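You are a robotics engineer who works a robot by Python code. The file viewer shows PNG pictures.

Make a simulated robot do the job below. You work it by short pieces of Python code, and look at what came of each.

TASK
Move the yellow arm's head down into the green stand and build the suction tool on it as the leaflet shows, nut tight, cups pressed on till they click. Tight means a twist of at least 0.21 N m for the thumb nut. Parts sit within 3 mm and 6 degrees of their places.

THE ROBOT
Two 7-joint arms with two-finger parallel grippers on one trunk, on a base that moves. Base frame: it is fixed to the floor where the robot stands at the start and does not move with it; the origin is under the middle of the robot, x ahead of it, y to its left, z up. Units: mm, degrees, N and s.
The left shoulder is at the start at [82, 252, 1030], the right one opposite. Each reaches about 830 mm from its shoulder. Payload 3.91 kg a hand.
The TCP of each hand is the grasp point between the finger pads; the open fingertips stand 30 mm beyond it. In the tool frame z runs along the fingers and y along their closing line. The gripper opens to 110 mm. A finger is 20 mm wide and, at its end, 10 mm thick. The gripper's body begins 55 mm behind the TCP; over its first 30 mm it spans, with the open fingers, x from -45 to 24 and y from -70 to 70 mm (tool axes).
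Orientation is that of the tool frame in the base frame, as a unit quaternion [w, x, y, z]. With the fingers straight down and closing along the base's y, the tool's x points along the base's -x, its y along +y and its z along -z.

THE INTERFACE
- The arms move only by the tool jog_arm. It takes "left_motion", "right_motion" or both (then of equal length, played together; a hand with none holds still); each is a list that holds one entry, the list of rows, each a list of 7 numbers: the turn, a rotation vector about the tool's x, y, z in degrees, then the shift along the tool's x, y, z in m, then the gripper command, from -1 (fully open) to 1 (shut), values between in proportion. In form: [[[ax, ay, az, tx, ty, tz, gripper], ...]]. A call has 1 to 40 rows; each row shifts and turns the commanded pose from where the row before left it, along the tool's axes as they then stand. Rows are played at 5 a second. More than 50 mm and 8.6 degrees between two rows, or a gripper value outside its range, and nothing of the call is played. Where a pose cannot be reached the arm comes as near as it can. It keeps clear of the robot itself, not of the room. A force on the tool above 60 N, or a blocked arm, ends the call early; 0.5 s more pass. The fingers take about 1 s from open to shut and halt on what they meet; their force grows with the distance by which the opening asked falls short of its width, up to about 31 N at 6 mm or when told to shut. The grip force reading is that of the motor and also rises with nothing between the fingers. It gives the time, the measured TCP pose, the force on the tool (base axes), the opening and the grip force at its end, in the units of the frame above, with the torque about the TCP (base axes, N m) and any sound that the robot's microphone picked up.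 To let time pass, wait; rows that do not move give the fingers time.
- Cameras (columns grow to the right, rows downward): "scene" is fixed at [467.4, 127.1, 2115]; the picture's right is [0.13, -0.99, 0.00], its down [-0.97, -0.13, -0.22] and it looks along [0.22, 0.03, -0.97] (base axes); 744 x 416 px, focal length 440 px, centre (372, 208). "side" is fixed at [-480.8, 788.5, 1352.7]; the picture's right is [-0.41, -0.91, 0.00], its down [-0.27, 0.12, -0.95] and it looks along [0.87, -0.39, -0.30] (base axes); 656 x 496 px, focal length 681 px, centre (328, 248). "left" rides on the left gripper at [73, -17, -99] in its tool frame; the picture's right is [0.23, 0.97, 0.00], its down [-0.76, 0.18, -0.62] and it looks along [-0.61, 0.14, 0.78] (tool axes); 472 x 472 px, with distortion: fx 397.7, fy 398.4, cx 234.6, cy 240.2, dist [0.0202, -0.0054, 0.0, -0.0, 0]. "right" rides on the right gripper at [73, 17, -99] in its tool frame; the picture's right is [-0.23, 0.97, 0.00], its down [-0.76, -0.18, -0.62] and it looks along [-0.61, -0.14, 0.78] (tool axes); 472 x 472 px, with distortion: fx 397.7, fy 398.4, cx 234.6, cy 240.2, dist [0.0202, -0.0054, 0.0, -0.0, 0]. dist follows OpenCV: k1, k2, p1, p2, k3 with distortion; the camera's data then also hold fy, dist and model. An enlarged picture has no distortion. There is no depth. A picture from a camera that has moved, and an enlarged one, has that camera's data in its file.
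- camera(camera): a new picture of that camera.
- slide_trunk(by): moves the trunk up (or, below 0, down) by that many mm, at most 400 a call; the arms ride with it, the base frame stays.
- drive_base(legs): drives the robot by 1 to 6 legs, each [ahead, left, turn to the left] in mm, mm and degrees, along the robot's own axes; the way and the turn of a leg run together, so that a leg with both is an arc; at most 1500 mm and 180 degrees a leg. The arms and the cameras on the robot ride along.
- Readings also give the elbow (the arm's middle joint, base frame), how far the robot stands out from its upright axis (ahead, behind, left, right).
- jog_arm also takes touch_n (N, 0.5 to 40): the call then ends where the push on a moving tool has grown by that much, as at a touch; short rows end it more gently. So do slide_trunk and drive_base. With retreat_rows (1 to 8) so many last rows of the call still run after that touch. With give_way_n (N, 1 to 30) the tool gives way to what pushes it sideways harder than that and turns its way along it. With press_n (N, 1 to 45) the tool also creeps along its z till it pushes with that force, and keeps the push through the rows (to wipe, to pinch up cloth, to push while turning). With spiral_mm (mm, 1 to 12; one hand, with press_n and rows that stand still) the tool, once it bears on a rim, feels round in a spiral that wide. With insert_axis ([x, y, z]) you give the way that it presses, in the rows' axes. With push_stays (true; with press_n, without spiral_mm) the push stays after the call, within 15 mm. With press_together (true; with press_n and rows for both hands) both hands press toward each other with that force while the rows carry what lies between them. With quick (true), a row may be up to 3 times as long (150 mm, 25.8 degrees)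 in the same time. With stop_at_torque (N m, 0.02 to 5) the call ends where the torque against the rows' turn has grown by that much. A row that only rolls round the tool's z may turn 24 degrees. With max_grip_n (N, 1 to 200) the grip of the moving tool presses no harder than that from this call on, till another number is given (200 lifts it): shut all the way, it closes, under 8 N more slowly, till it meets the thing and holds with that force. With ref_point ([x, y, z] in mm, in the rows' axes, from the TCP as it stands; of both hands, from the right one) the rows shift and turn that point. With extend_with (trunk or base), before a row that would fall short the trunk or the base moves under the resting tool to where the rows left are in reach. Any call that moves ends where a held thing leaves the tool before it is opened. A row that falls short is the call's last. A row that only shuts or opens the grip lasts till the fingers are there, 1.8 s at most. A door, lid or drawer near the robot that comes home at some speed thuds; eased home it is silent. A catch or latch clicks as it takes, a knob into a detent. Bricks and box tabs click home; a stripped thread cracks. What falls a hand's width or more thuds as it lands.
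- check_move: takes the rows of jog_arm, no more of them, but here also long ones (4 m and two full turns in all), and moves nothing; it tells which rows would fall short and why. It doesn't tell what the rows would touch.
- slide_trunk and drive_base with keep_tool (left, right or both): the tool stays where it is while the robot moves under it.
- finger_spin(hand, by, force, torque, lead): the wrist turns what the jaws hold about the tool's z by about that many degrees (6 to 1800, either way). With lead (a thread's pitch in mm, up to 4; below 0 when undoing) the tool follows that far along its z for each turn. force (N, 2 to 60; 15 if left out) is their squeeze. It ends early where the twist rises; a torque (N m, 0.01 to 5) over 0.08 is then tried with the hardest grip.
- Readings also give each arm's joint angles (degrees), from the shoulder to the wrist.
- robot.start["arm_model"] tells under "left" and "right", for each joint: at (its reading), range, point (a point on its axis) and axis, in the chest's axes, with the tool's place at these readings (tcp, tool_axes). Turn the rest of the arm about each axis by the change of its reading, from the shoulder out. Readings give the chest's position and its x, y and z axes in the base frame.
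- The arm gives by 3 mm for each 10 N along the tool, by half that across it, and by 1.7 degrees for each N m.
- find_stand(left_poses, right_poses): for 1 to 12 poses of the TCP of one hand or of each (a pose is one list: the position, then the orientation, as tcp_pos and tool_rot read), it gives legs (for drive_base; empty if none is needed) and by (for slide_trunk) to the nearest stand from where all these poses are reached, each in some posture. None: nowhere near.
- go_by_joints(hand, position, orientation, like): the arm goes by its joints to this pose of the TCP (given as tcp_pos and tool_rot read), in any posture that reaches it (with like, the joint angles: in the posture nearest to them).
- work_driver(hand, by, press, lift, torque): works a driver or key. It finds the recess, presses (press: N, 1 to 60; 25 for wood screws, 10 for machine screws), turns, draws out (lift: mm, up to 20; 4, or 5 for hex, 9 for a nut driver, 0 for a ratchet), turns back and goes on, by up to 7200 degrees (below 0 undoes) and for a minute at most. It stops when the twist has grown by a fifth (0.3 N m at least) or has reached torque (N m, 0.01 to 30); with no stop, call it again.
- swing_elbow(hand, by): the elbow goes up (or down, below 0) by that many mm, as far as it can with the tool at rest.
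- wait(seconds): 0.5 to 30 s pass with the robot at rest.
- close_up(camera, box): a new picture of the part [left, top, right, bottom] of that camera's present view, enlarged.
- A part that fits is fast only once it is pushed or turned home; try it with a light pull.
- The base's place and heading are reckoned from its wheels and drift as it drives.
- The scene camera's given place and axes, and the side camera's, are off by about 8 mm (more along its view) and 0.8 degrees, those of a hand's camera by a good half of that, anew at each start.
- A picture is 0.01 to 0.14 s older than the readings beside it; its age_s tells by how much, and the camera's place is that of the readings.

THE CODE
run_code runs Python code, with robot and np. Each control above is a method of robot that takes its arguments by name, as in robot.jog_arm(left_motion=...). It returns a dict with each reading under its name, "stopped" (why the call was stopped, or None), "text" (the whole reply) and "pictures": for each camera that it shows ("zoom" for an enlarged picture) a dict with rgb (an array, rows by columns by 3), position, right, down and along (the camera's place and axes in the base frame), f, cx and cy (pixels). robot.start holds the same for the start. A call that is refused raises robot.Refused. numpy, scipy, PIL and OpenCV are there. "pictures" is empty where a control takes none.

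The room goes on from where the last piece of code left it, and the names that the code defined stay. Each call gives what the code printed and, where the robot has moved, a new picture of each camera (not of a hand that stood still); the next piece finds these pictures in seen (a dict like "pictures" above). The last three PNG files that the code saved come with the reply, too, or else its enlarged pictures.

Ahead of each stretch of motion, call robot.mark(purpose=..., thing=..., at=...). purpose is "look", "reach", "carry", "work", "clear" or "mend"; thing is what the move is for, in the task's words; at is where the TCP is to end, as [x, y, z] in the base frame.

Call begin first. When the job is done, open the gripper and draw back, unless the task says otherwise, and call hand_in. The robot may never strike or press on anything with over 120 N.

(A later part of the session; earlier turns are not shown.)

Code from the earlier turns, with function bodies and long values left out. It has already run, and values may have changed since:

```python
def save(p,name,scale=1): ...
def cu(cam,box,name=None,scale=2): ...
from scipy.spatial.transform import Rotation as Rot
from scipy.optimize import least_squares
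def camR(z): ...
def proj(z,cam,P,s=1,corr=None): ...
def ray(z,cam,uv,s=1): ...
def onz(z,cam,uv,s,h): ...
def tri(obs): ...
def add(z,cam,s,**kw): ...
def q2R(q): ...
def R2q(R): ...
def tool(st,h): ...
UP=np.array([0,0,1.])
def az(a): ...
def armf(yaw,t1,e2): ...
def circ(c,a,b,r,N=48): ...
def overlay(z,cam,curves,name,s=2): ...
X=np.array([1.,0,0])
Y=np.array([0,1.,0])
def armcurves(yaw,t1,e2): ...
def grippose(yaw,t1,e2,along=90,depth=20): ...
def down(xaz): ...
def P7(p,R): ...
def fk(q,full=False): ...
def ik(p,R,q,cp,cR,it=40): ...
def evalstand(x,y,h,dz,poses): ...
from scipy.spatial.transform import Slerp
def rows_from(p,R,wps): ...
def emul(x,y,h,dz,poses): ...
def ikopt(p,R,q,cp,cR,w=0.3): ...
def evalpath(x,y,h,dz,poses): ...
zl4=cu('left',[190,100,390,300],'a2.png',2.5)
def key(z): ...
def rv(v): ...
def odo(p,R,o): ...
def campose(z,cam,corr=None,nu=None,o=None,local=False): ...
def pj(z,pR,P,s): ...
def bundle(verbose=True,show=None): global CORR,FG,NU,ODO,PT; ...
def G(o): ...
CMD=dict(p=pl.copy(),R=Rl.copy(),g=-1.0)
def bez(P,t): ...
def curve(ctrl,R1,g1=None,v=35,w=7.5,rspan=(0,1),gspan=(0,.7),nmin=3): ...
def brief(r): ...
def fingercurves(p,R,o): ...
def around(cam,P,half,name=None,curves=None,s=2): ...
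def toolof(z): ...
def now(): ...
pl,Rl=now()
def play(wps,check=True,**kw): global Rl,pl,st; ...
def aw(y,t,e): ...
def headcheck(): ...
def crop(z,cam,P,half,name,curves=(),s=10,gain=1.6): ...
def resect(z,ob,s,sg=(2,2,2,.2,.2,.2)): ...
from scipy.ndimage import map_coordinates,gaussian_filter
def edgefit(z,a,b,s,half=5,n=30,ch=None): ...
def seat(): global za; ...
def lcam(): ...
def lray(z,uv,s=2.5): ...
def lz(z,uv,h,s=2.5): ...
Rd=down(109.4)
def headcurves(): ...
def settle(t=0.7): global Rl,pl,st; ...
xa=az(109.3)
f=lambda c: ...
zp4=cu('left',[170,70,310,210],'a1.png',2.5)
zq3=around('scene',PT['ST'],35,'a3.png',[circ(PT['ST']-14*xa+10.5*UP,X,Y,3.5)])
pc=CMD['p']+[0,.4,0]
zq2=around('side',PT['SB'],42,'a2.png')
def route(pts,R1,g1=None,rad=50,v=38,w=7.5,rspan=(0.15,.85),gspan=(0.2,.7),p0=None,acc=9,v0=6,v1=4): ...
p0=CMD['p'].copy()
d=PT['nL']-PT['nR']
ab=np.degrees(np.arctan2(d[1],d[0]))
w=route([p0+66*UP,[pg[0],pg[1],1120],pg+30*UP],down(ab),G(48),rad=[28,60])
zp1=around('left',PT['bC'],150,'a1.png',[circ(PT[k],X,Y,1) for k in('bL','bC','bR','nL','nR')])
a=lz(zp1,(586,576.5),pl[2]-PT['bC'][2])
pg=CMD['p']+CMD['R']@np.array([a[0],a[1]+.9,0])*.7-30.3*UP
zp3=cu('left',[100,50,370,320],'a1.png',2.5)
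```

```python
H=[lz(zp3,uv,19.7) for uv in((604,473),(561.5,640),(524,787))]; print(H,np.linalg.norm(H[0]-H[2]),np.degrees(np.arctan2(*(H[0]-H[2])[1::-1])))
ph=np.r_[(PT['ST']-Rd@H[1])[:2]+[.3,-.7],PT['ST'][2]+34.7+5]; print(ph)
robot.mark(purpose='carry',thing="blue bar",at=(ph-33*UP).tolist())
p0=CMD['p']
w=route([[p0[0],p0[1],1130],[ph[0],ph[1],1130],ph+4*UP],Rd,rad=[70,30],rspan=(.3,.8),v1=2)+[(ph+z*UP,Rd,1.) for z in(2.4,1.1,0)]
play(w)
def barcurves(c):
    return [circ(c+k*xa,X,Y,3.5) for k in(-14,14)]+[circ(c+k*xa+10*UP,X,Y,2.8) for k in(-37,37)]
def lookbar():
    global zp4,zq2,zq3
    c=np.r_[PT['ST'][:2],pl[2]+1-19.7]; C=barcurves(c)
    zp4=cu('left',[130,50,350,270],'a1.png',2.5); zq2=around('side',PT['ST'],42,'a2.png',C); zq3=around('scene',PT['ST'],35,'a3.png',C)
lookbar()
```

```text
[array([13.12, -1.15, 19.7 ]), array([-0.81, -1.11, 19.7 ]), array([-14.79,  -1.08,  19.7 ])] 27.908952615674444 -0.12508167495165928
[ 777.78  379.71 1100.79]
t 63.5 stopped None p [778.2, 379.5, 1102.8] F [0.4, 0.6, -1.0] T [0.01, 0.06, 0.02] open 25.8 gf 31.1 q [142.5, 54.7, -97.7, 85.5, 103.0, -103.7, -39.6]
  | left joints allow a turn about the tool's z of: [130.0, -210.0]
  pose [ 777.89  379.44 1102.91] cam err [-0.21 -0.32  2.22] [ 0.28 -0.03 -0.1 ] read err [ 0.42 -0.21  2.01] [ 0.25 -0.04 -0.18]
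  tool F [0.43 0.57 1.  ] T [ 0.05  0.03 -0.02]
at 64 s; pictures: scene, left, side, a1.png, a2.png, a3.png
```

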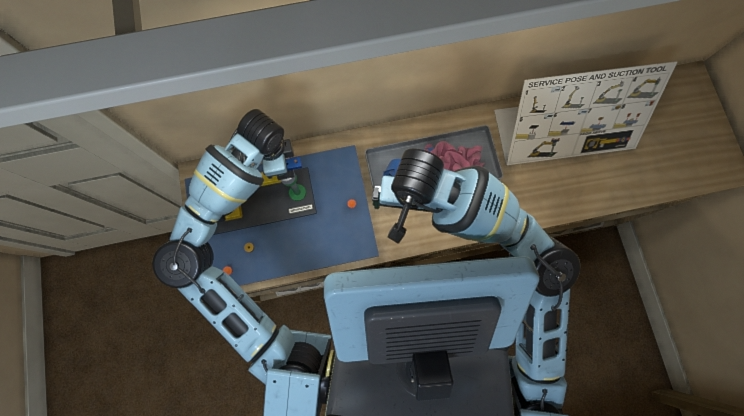

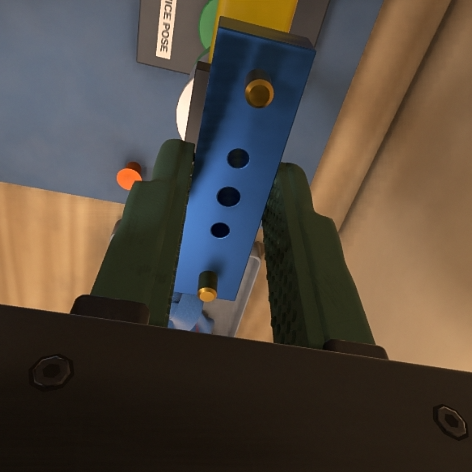

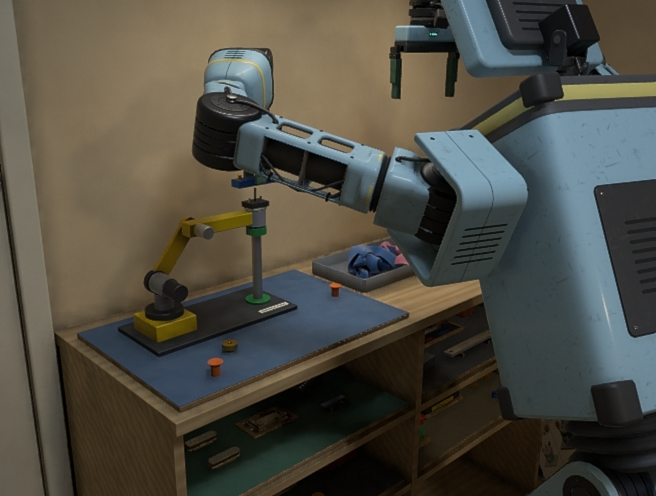

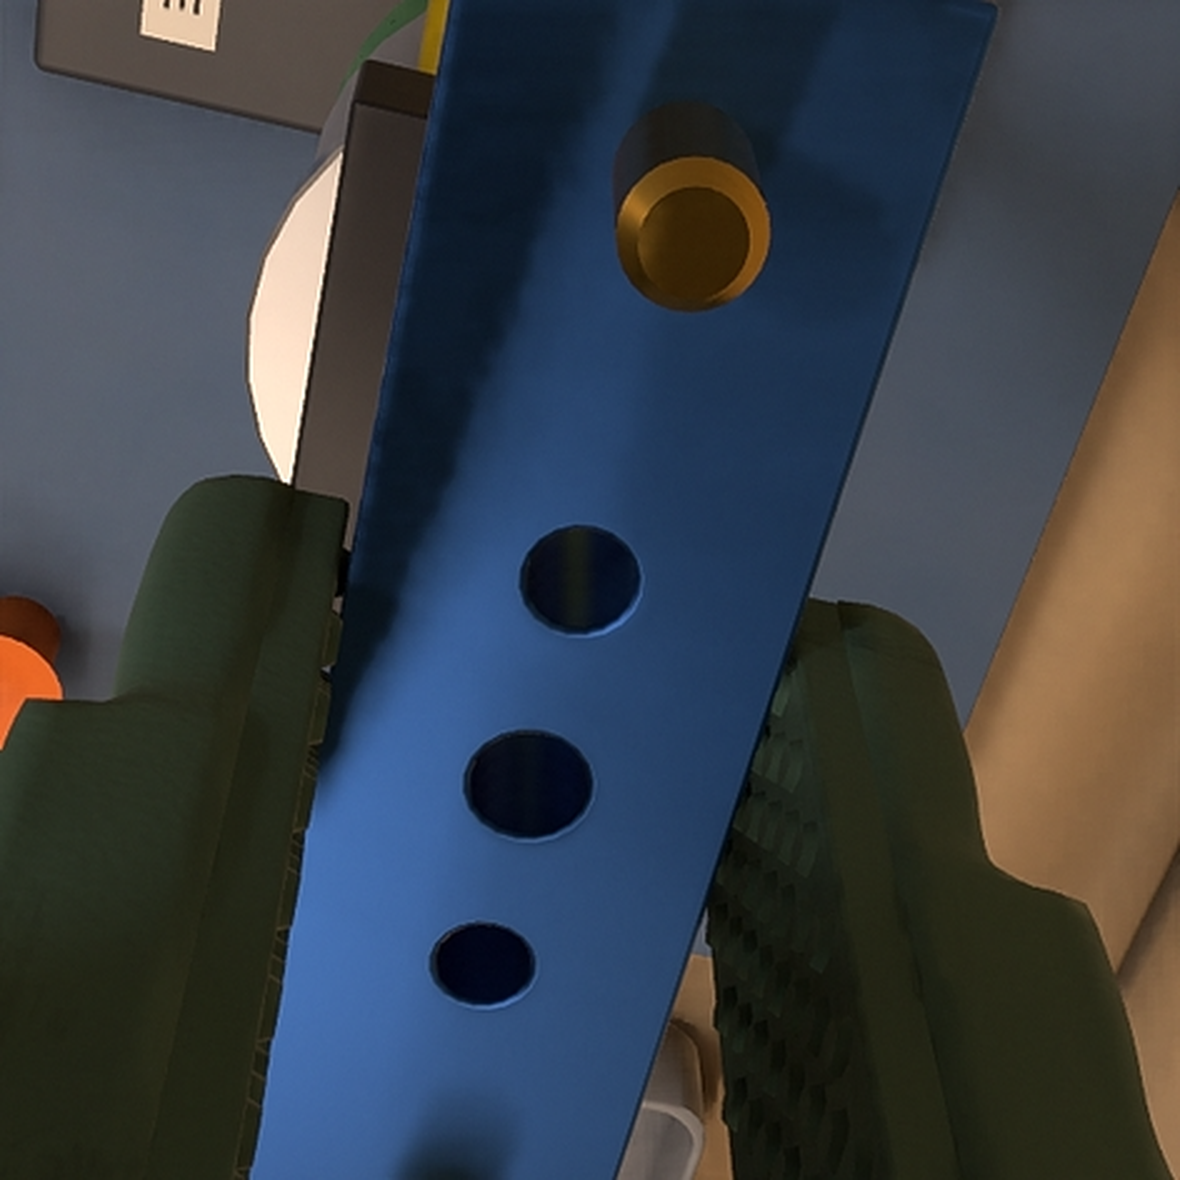

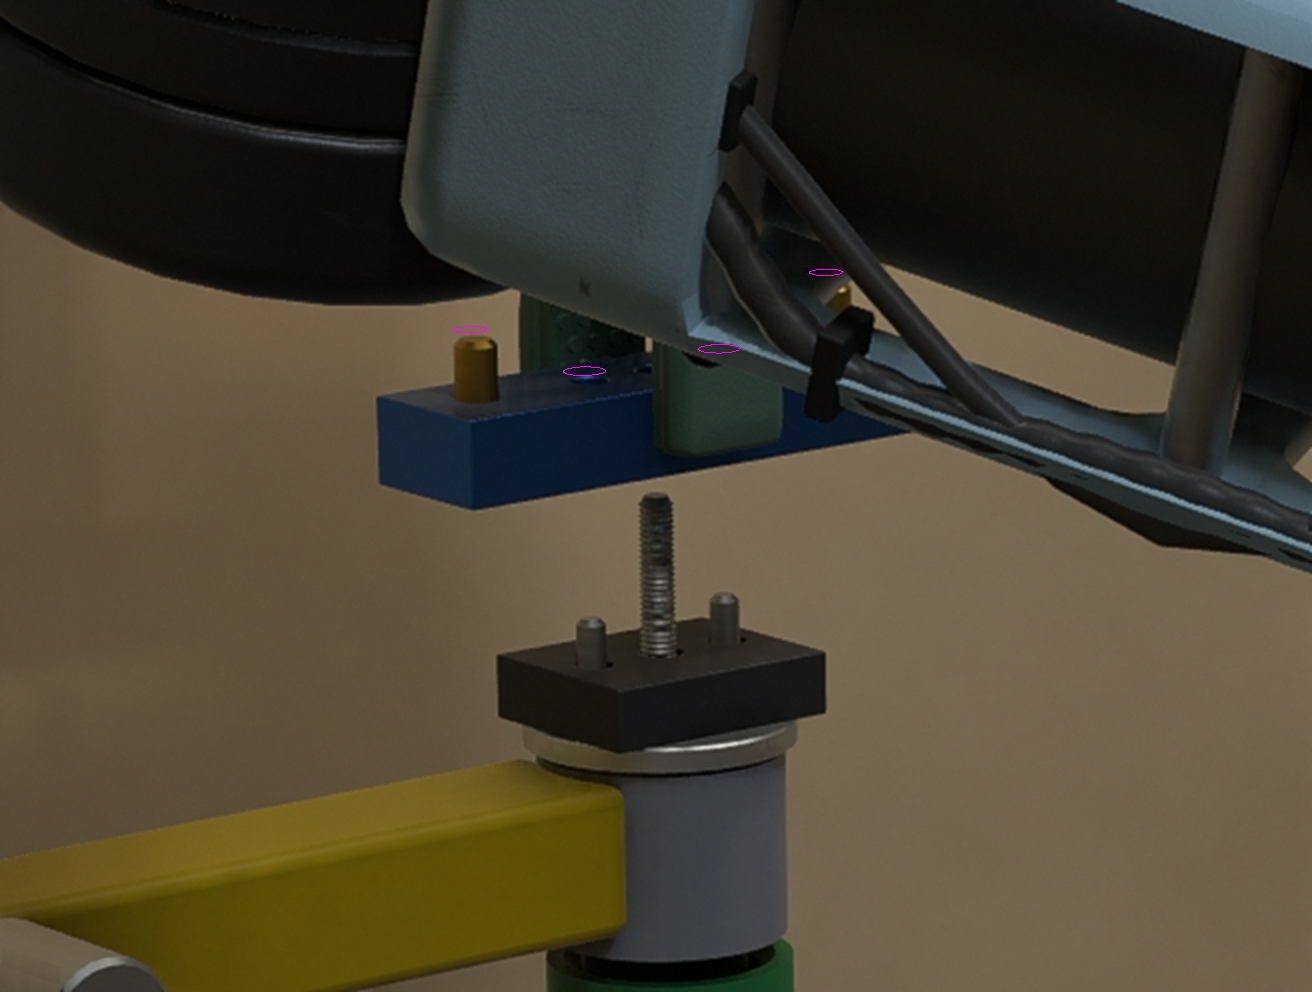

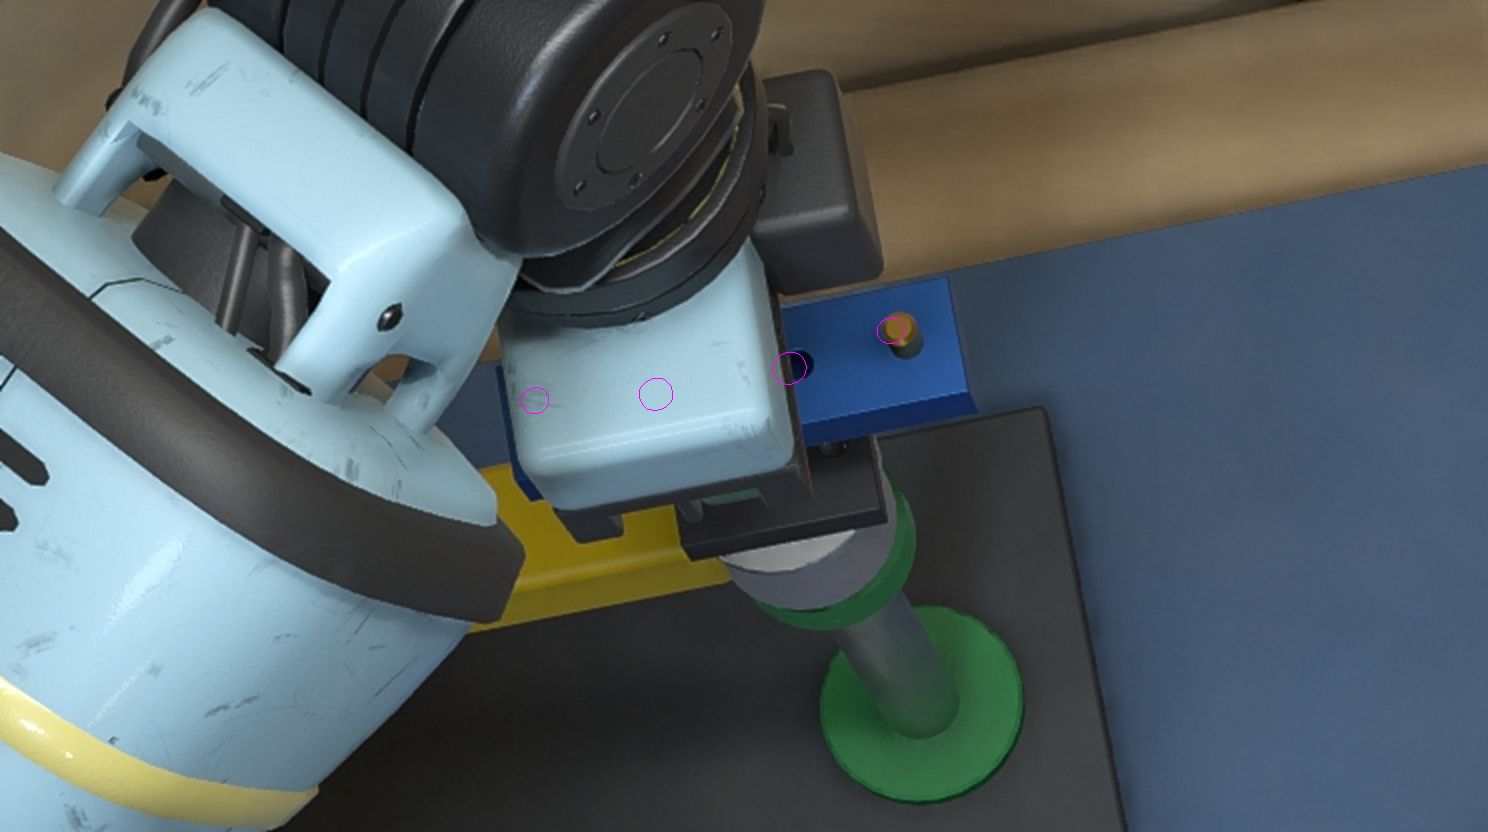

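```python
def barfix(uv1,uv2):
    p,d=ray(zq2,'side',uv1,2); p_,d_=ray(zq3,'scene',uv2,2)
    r=least_squares(lambda c:np.r_[np.cross(c+37*xa-p,d),np.cross(c-37*xa-p_,d_)],PT['ST']); print('centre',r.x,r.fun,'need',PT['ST']-r.x); return PT['ST']-r.x
nd=barfix((475.5,339),(897.5,327)); nd[2]=0
p0=CMD['p'].copy()
play([(p0+nd*.5-1.5*UP,Rd,1.),(p0+nd-3.5*UP,Rd,1.),(p0+nd-5*UP,Rd,1.)]); lookbar()
```

```text
centre [ 778.17  378.14 1092.37] [-0.03  0.1  -0.28  0.27 -0.12  0.06] need [ -1.47   1.14 -31.28]
t 64.5 stopped None p [776.6, 380.5, 1096.0] F [-0.5, 0.4, -1.9] T [0.03, -0.01, 0.03] open 25.8 gf 31.0 q [142.0, 55.4, -97.7, 86.3, 102.7, -103.2, -39.5]
  | left joints allow a turn about the tool's z of: [130.0, -210.0]
  pose [ 776.48  381.14 1096.49] cam err [0.05 0.93 1.19] [ 0.3  -0.03 -0.01] read err [ 0.29 -0.35  0.21] [ 0.25 -0.04 -0.18]
  tool F [ 0.53 -0.34  1.9 ] T [-0.02  0.03 -0.03]
at 65 s; pictures: scene, left, side, a1.png, a2.png, a3.png
```

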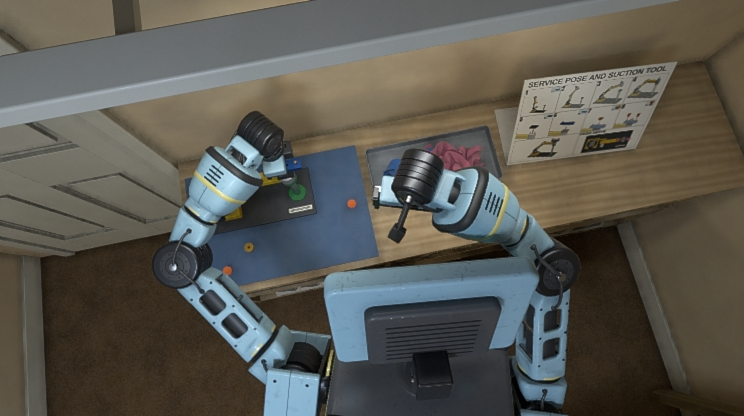

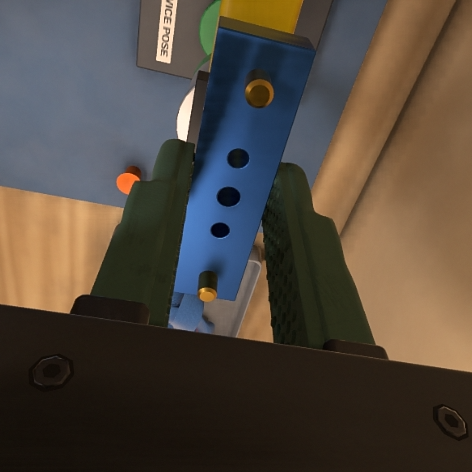

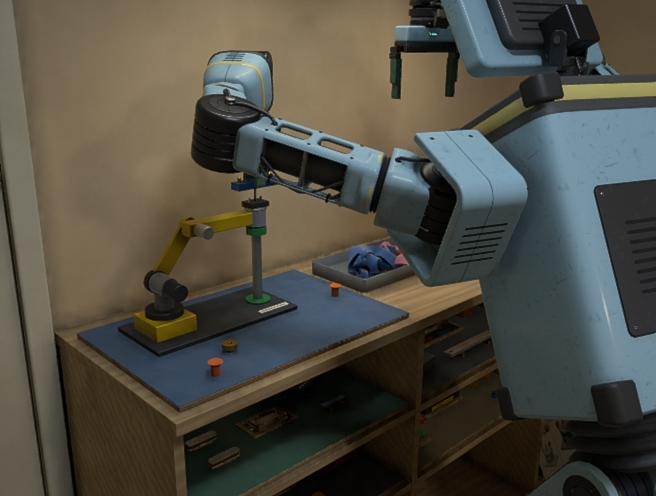

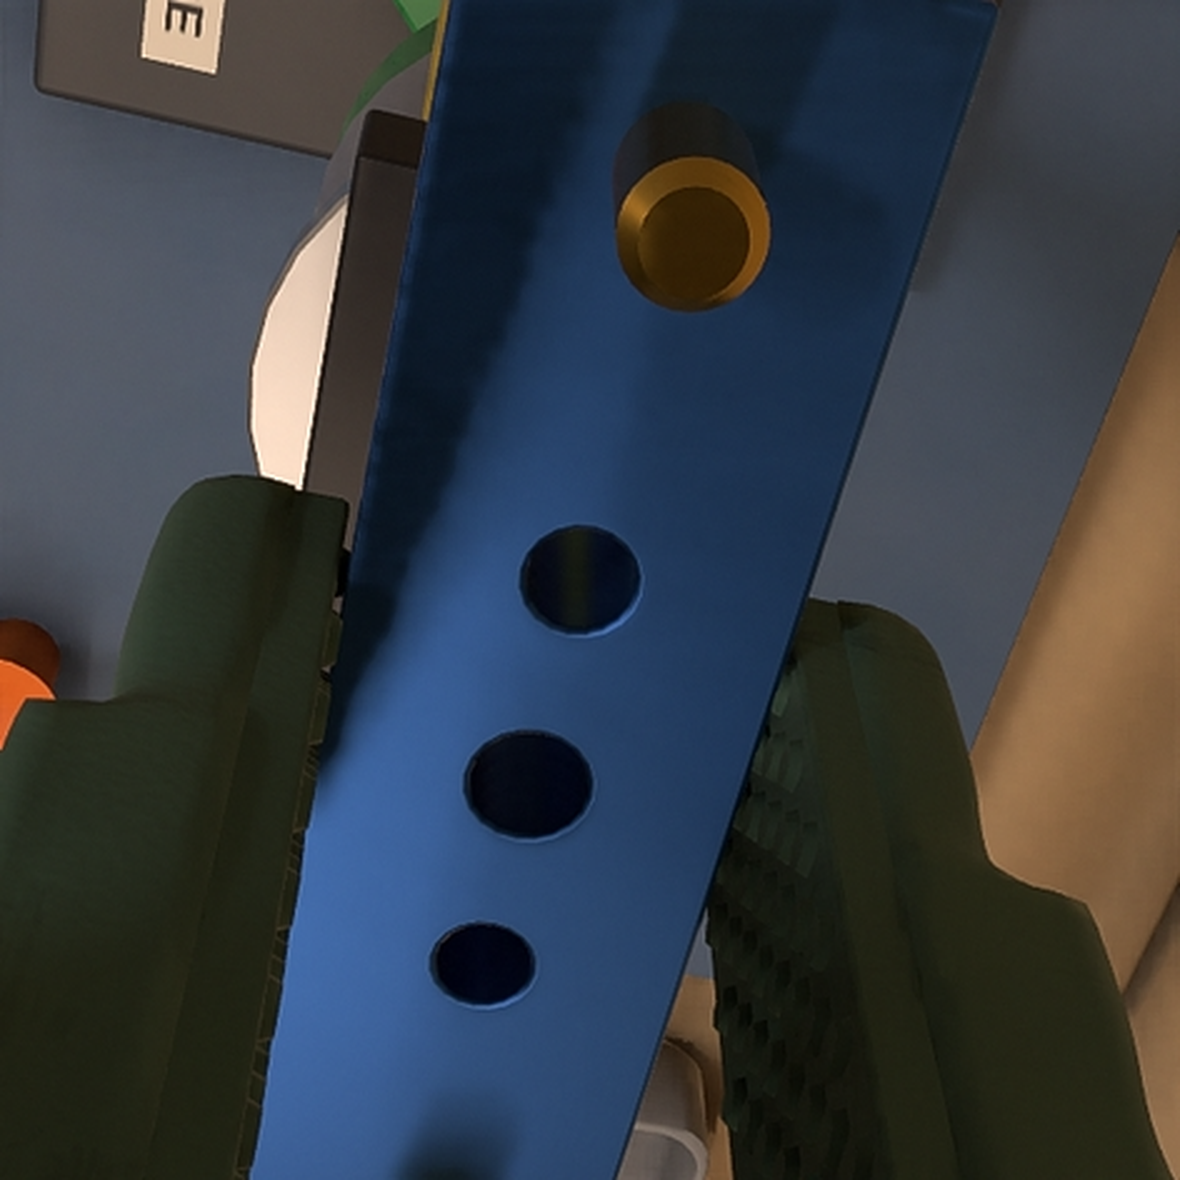

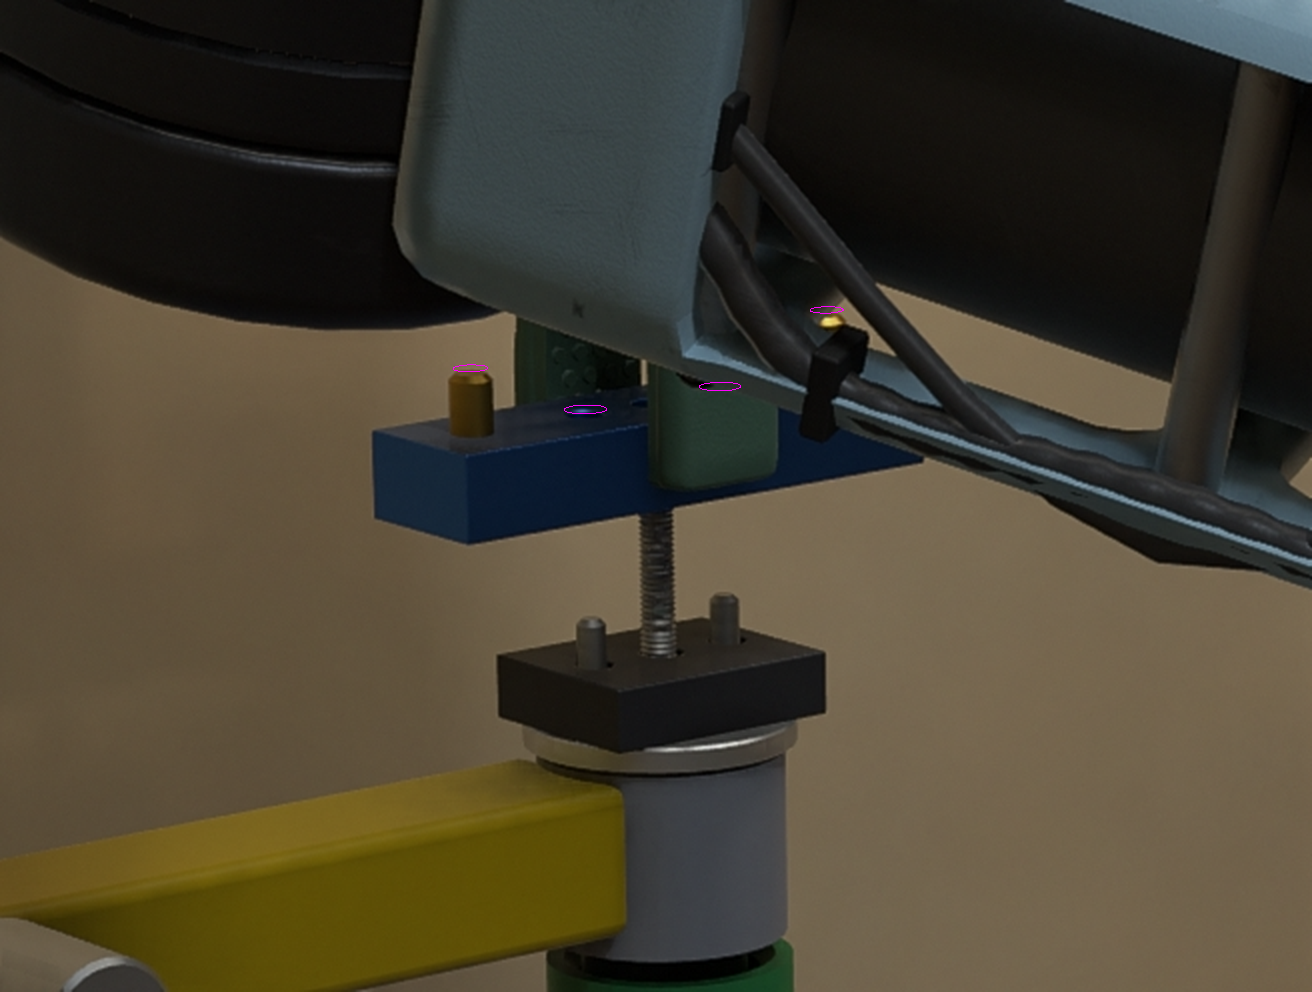

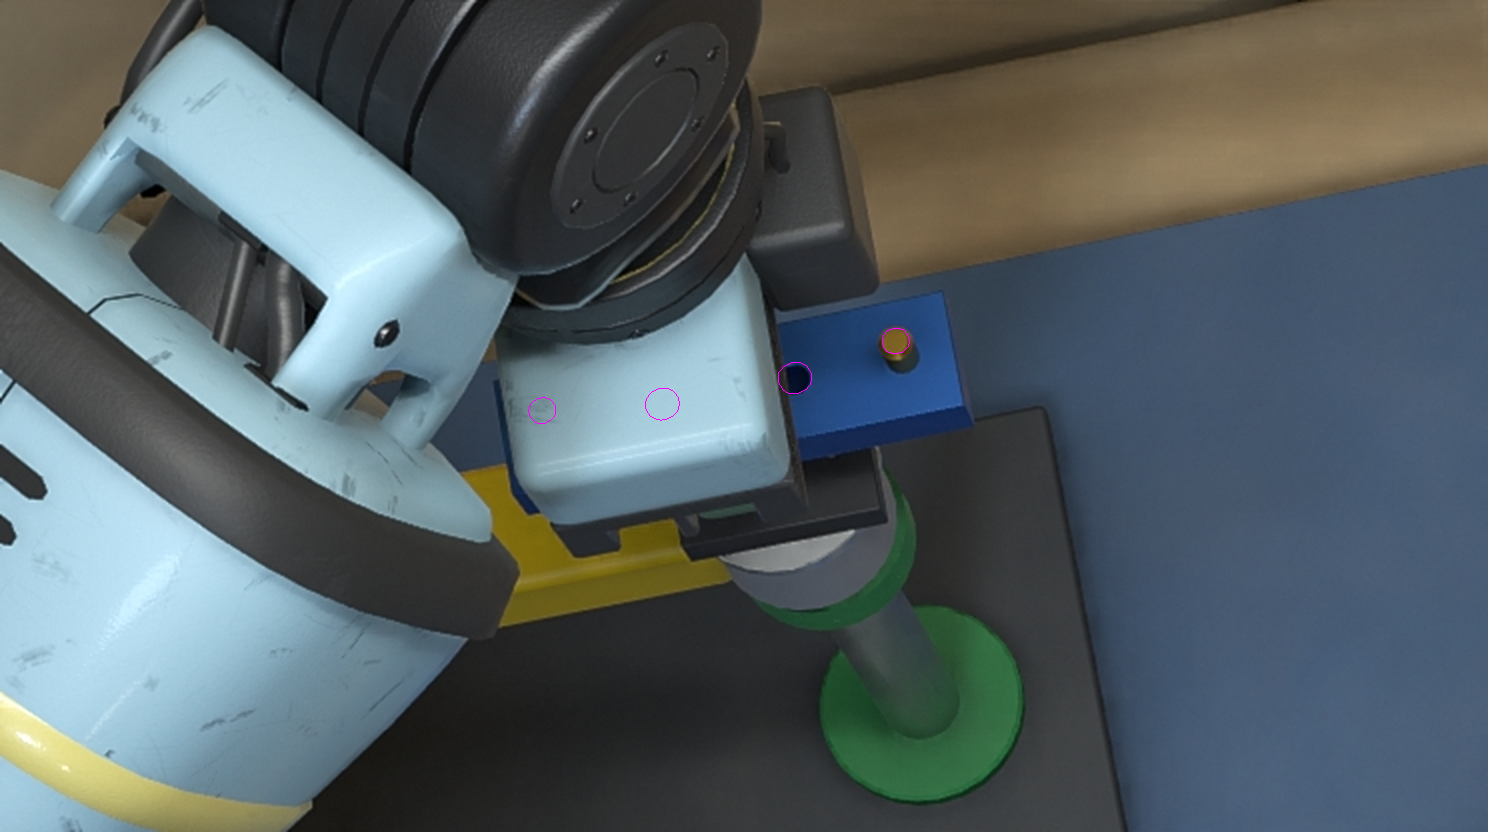

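```python
pc=CMD['p']+[-.1,.15,0]
play([(pc-z*UP,Rd,1.) for z in (1.5,3.5,7,11,15,17.5,19.5,21.5,24,26,27.5,29,30.5,32)],touch_n=8)
zq2=around('side',PT['SB'],42,'a2.png')
zn1=around('scene',PT['nut'],35,'a1.png',[circ(PT['nut'],X,Y,14)])
```

```text
t 68.1 stopped stopped in row 14 (left hand): the force on the tool changed by as much as was asked; the commanded pose now lies on the row's line, as far along as the tool got p [776.4, 379.5, 1069.4] F [0.2, 0.4, 0.4] T [0.0, 0.05, 0.01] open 25.8 gf 30.5 q [139.0, 56.6, -97.6, 88.6, 101.2, -100.5, -38.7]
  | left joints allow a turn about the tool's z of: [130.0, -210.0]
  | stopped in row 14 (left hand): the force on the tool changed by as much as was asked; the commanded pose now lies on the row's line, as far along as the tool got
  pose [ 776.3   380.04 1069.9 ] cam err [-0.02 -0.42  6.6 ] [ 0.21 -0.31 -0.06] read err [ 0.19 -1.5   5.61] [ 0.25 -0.04 -0.18]
  tool F [ 0.31  0.32 -0.4 ] T [ 0.05  0.02 -0.01]
at 68 s; pictures: scene, left, side, a2.png, a1.png
```

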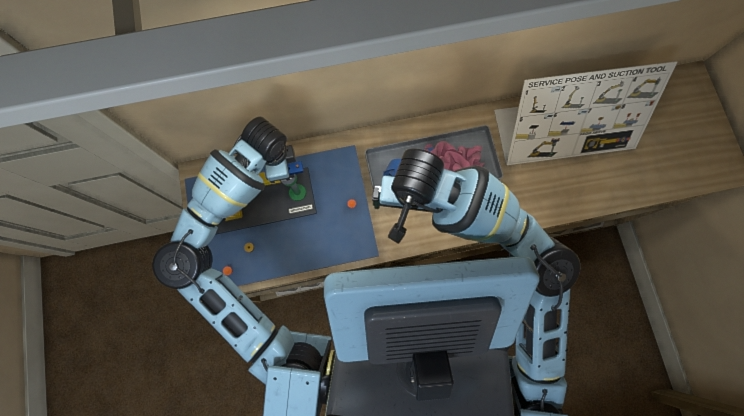

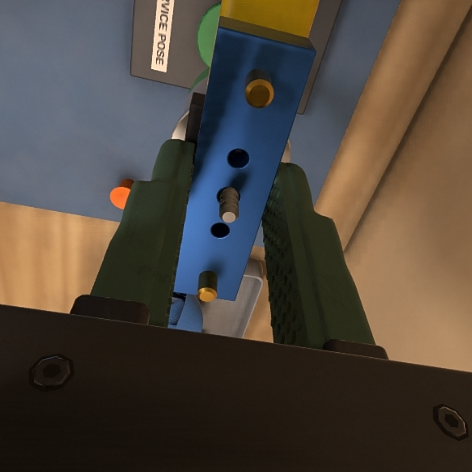

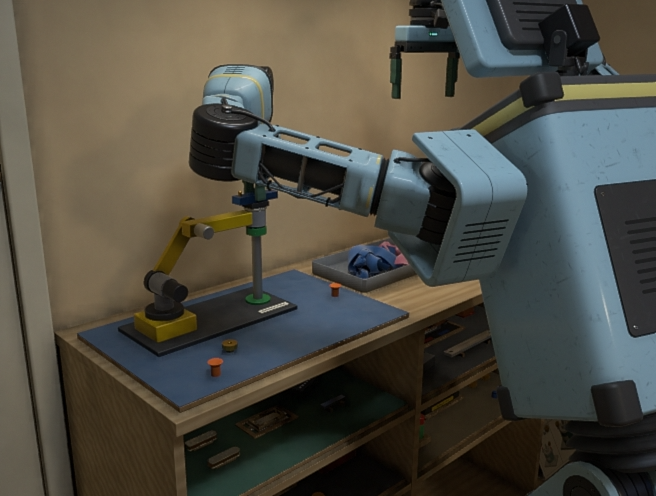

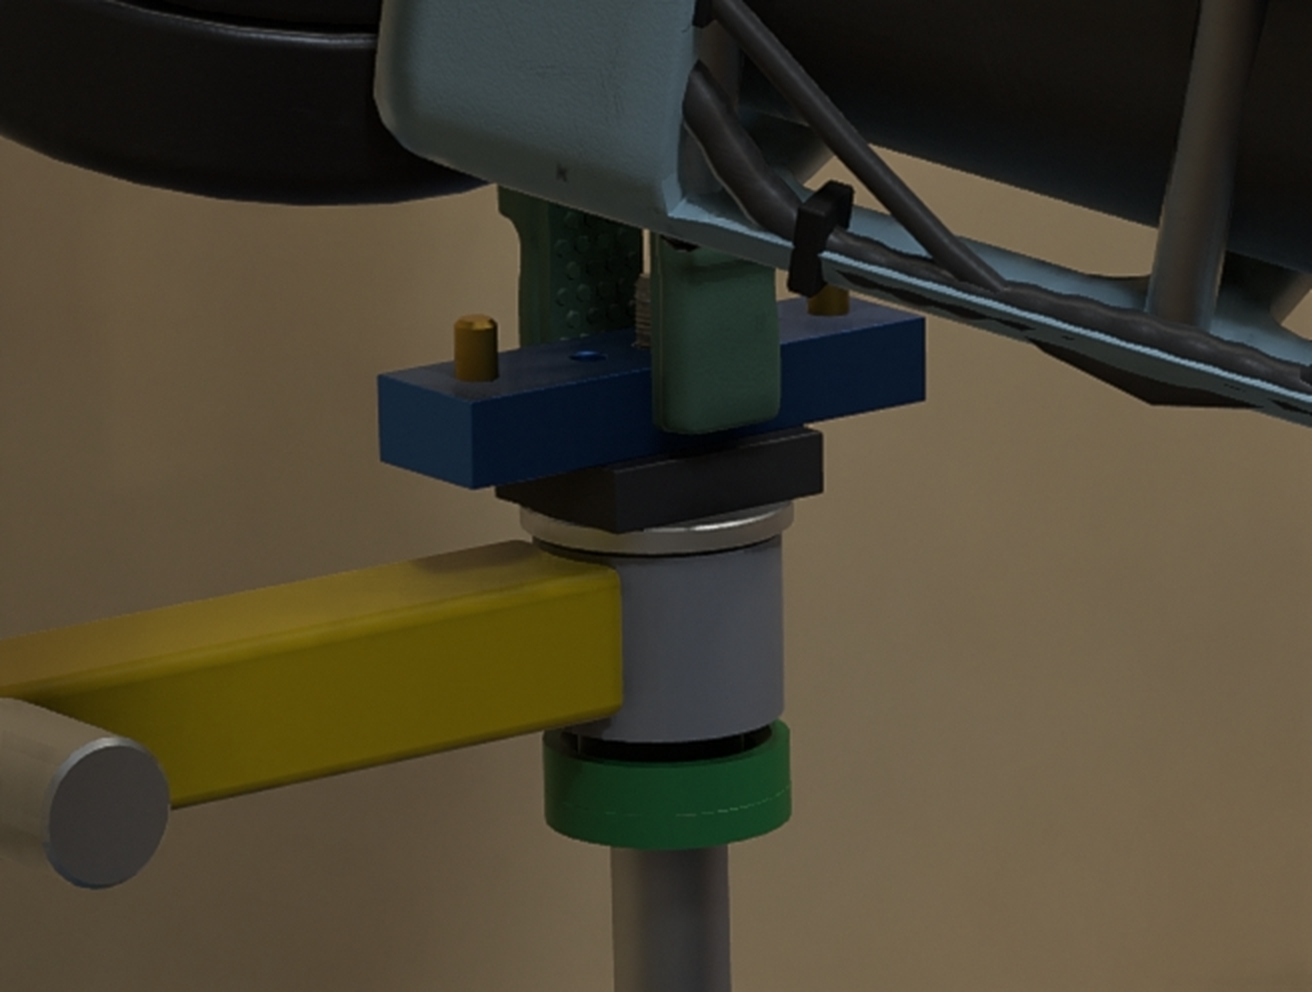

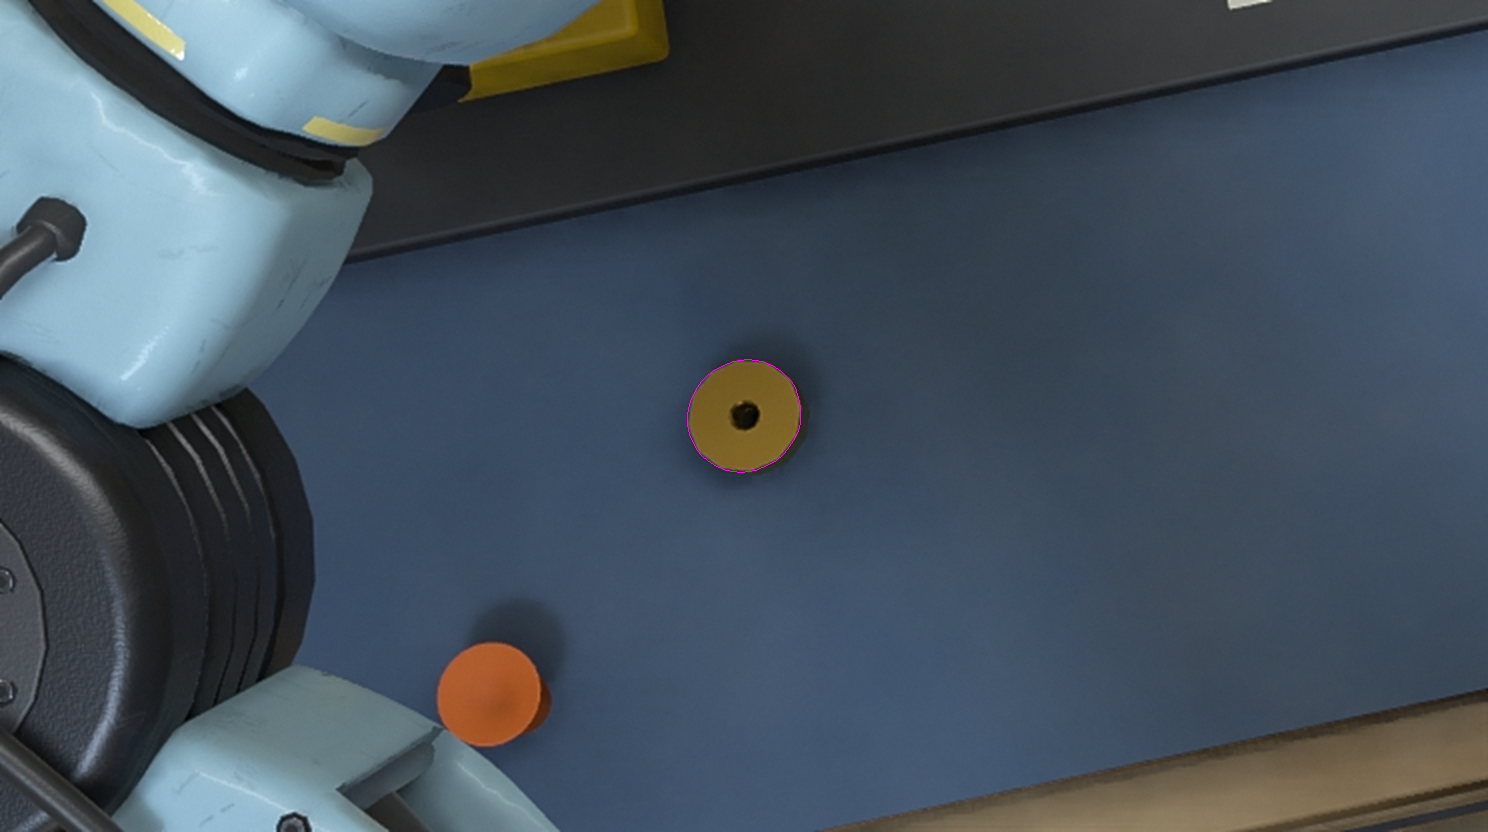

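```python
zt=PT['nut'][2]; vs=[onz(zl4,'left',uv,2.5,zt)-PT['nut'] for uv in((466,479),(345,483),(407,534),(404,427))]
va=np.array([np.degrees(np.arctan2(v[1],v[0]))%30 for v in vs]); print(va,PT['nut'])
an=180+(np.median(va)+15)%30; print(an)
CMD['R']=Rd.copy(); p0=CMD['p'].copy()
robot.mark(purpose='clear',thing="blue bar",at=(p0+45*UP).tolist())
play([(p0,Rd,G(42))])
pg=np.r_[PT['nut'][:2],847.3]
robot.mark(purpose='reach',thing="thumb nut",at=pg.tolist())
w=route([p0+52*UP,[pg[0]-10,pg[1]-25,1122],pg+[0,0,130],pg+30*UP],down(an),G(46),rad=[24,60,40],rspan=(.1,.62)); print(np.array([x[0] for x in w]).round())
play(w)
zp1=around('left',PT['nut'],100,'a1.png',[circ(PT['nut'],X,Y,14)])
zh2=around('side',PT['ST'],42,'a2.png'); zh3=around('scene',PT['ST'],35,'a3.png')
```

```text
[15.19 15.18 17.02 16.08] [591.8  492.53 828.28]
180.6347921260274
t 68.6 stopped None p [776.4, 379.5, 1069.4] F [0.2, -0.9, -0.3] T [0.02, 0.03, 0.0] open 41.9 gf 0.2 q [139.0, 56.6, -97.6, 88.6, 101.2, -100.5, -38.7]
  | left_mean force: [0.13, -0.17, 0.37]
  | left joints allow a turn about the tool's z of: [130.0, -210.0]
  pose [ 776.29  379.99 1069.84] cam err [-0.12  0.45  0.38] [ 0.21 -0.31 -0.07] read err [ 0.1  -0.54 -0.5 ] [ 0.25 -0.04 -0.18]
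  tool F [-0.92 -0.11  0.3 ] T [0.02 0.03 0.  ]
[[ 776.  380. 1080.]
 [ 776.  380. 1098.]
 [ 771.  382. 1113.]
 [ 754.  390. 1121.]
 [ 732.  400. 1122.]
 [ 709.  410. 1122.]
 [ 686.  421. 1122.]
 [ 664.  431. 1122.]
 [ 641.  441. 1122.]
 [ 619.  451. 1120.]
 [ 600.  462. 1108.]
 [ 589.  471. 1087.]
 [ 586.  477. 1064.]
 [ 588.  482. 1037.]
 [ 590.  488. 1003.]
 [ 591.  491.  968.]
 [ 592.  492.  938.]
 [ 592.  493.  914.]
 [ 592.  493.  896.]
 [ 592.  493.  884.]
 [ 592.  493.  877.]]
t 73.2 stopped None p [592.7, 494.2, 876.6] F [-0.5, -0.5, 0.3] T [-0.02, -0.04, 0.02] open 44.4 gf 0.1 q [138.5, 96.9, -120.4, 119.0, 82.9, -82.9, 23.5]
  | left joints allow a turn about the tool's z of: [190.0, -140.0]
  pose [592.88 494.53 876.99] cam err [1.27 2.33 0.09] [ 0.2  -0.02 -0.07] read err [ 0.9   1.67 -0.7 ] [ 0.11  0.   -0.18]
  tool F [ 0.5  -0.49 -0.3 ] T [ 0.02 -0.04 -0.02]
at 73 s; pictures: scene, left, side, a1.png, a2.png, a3.png
```

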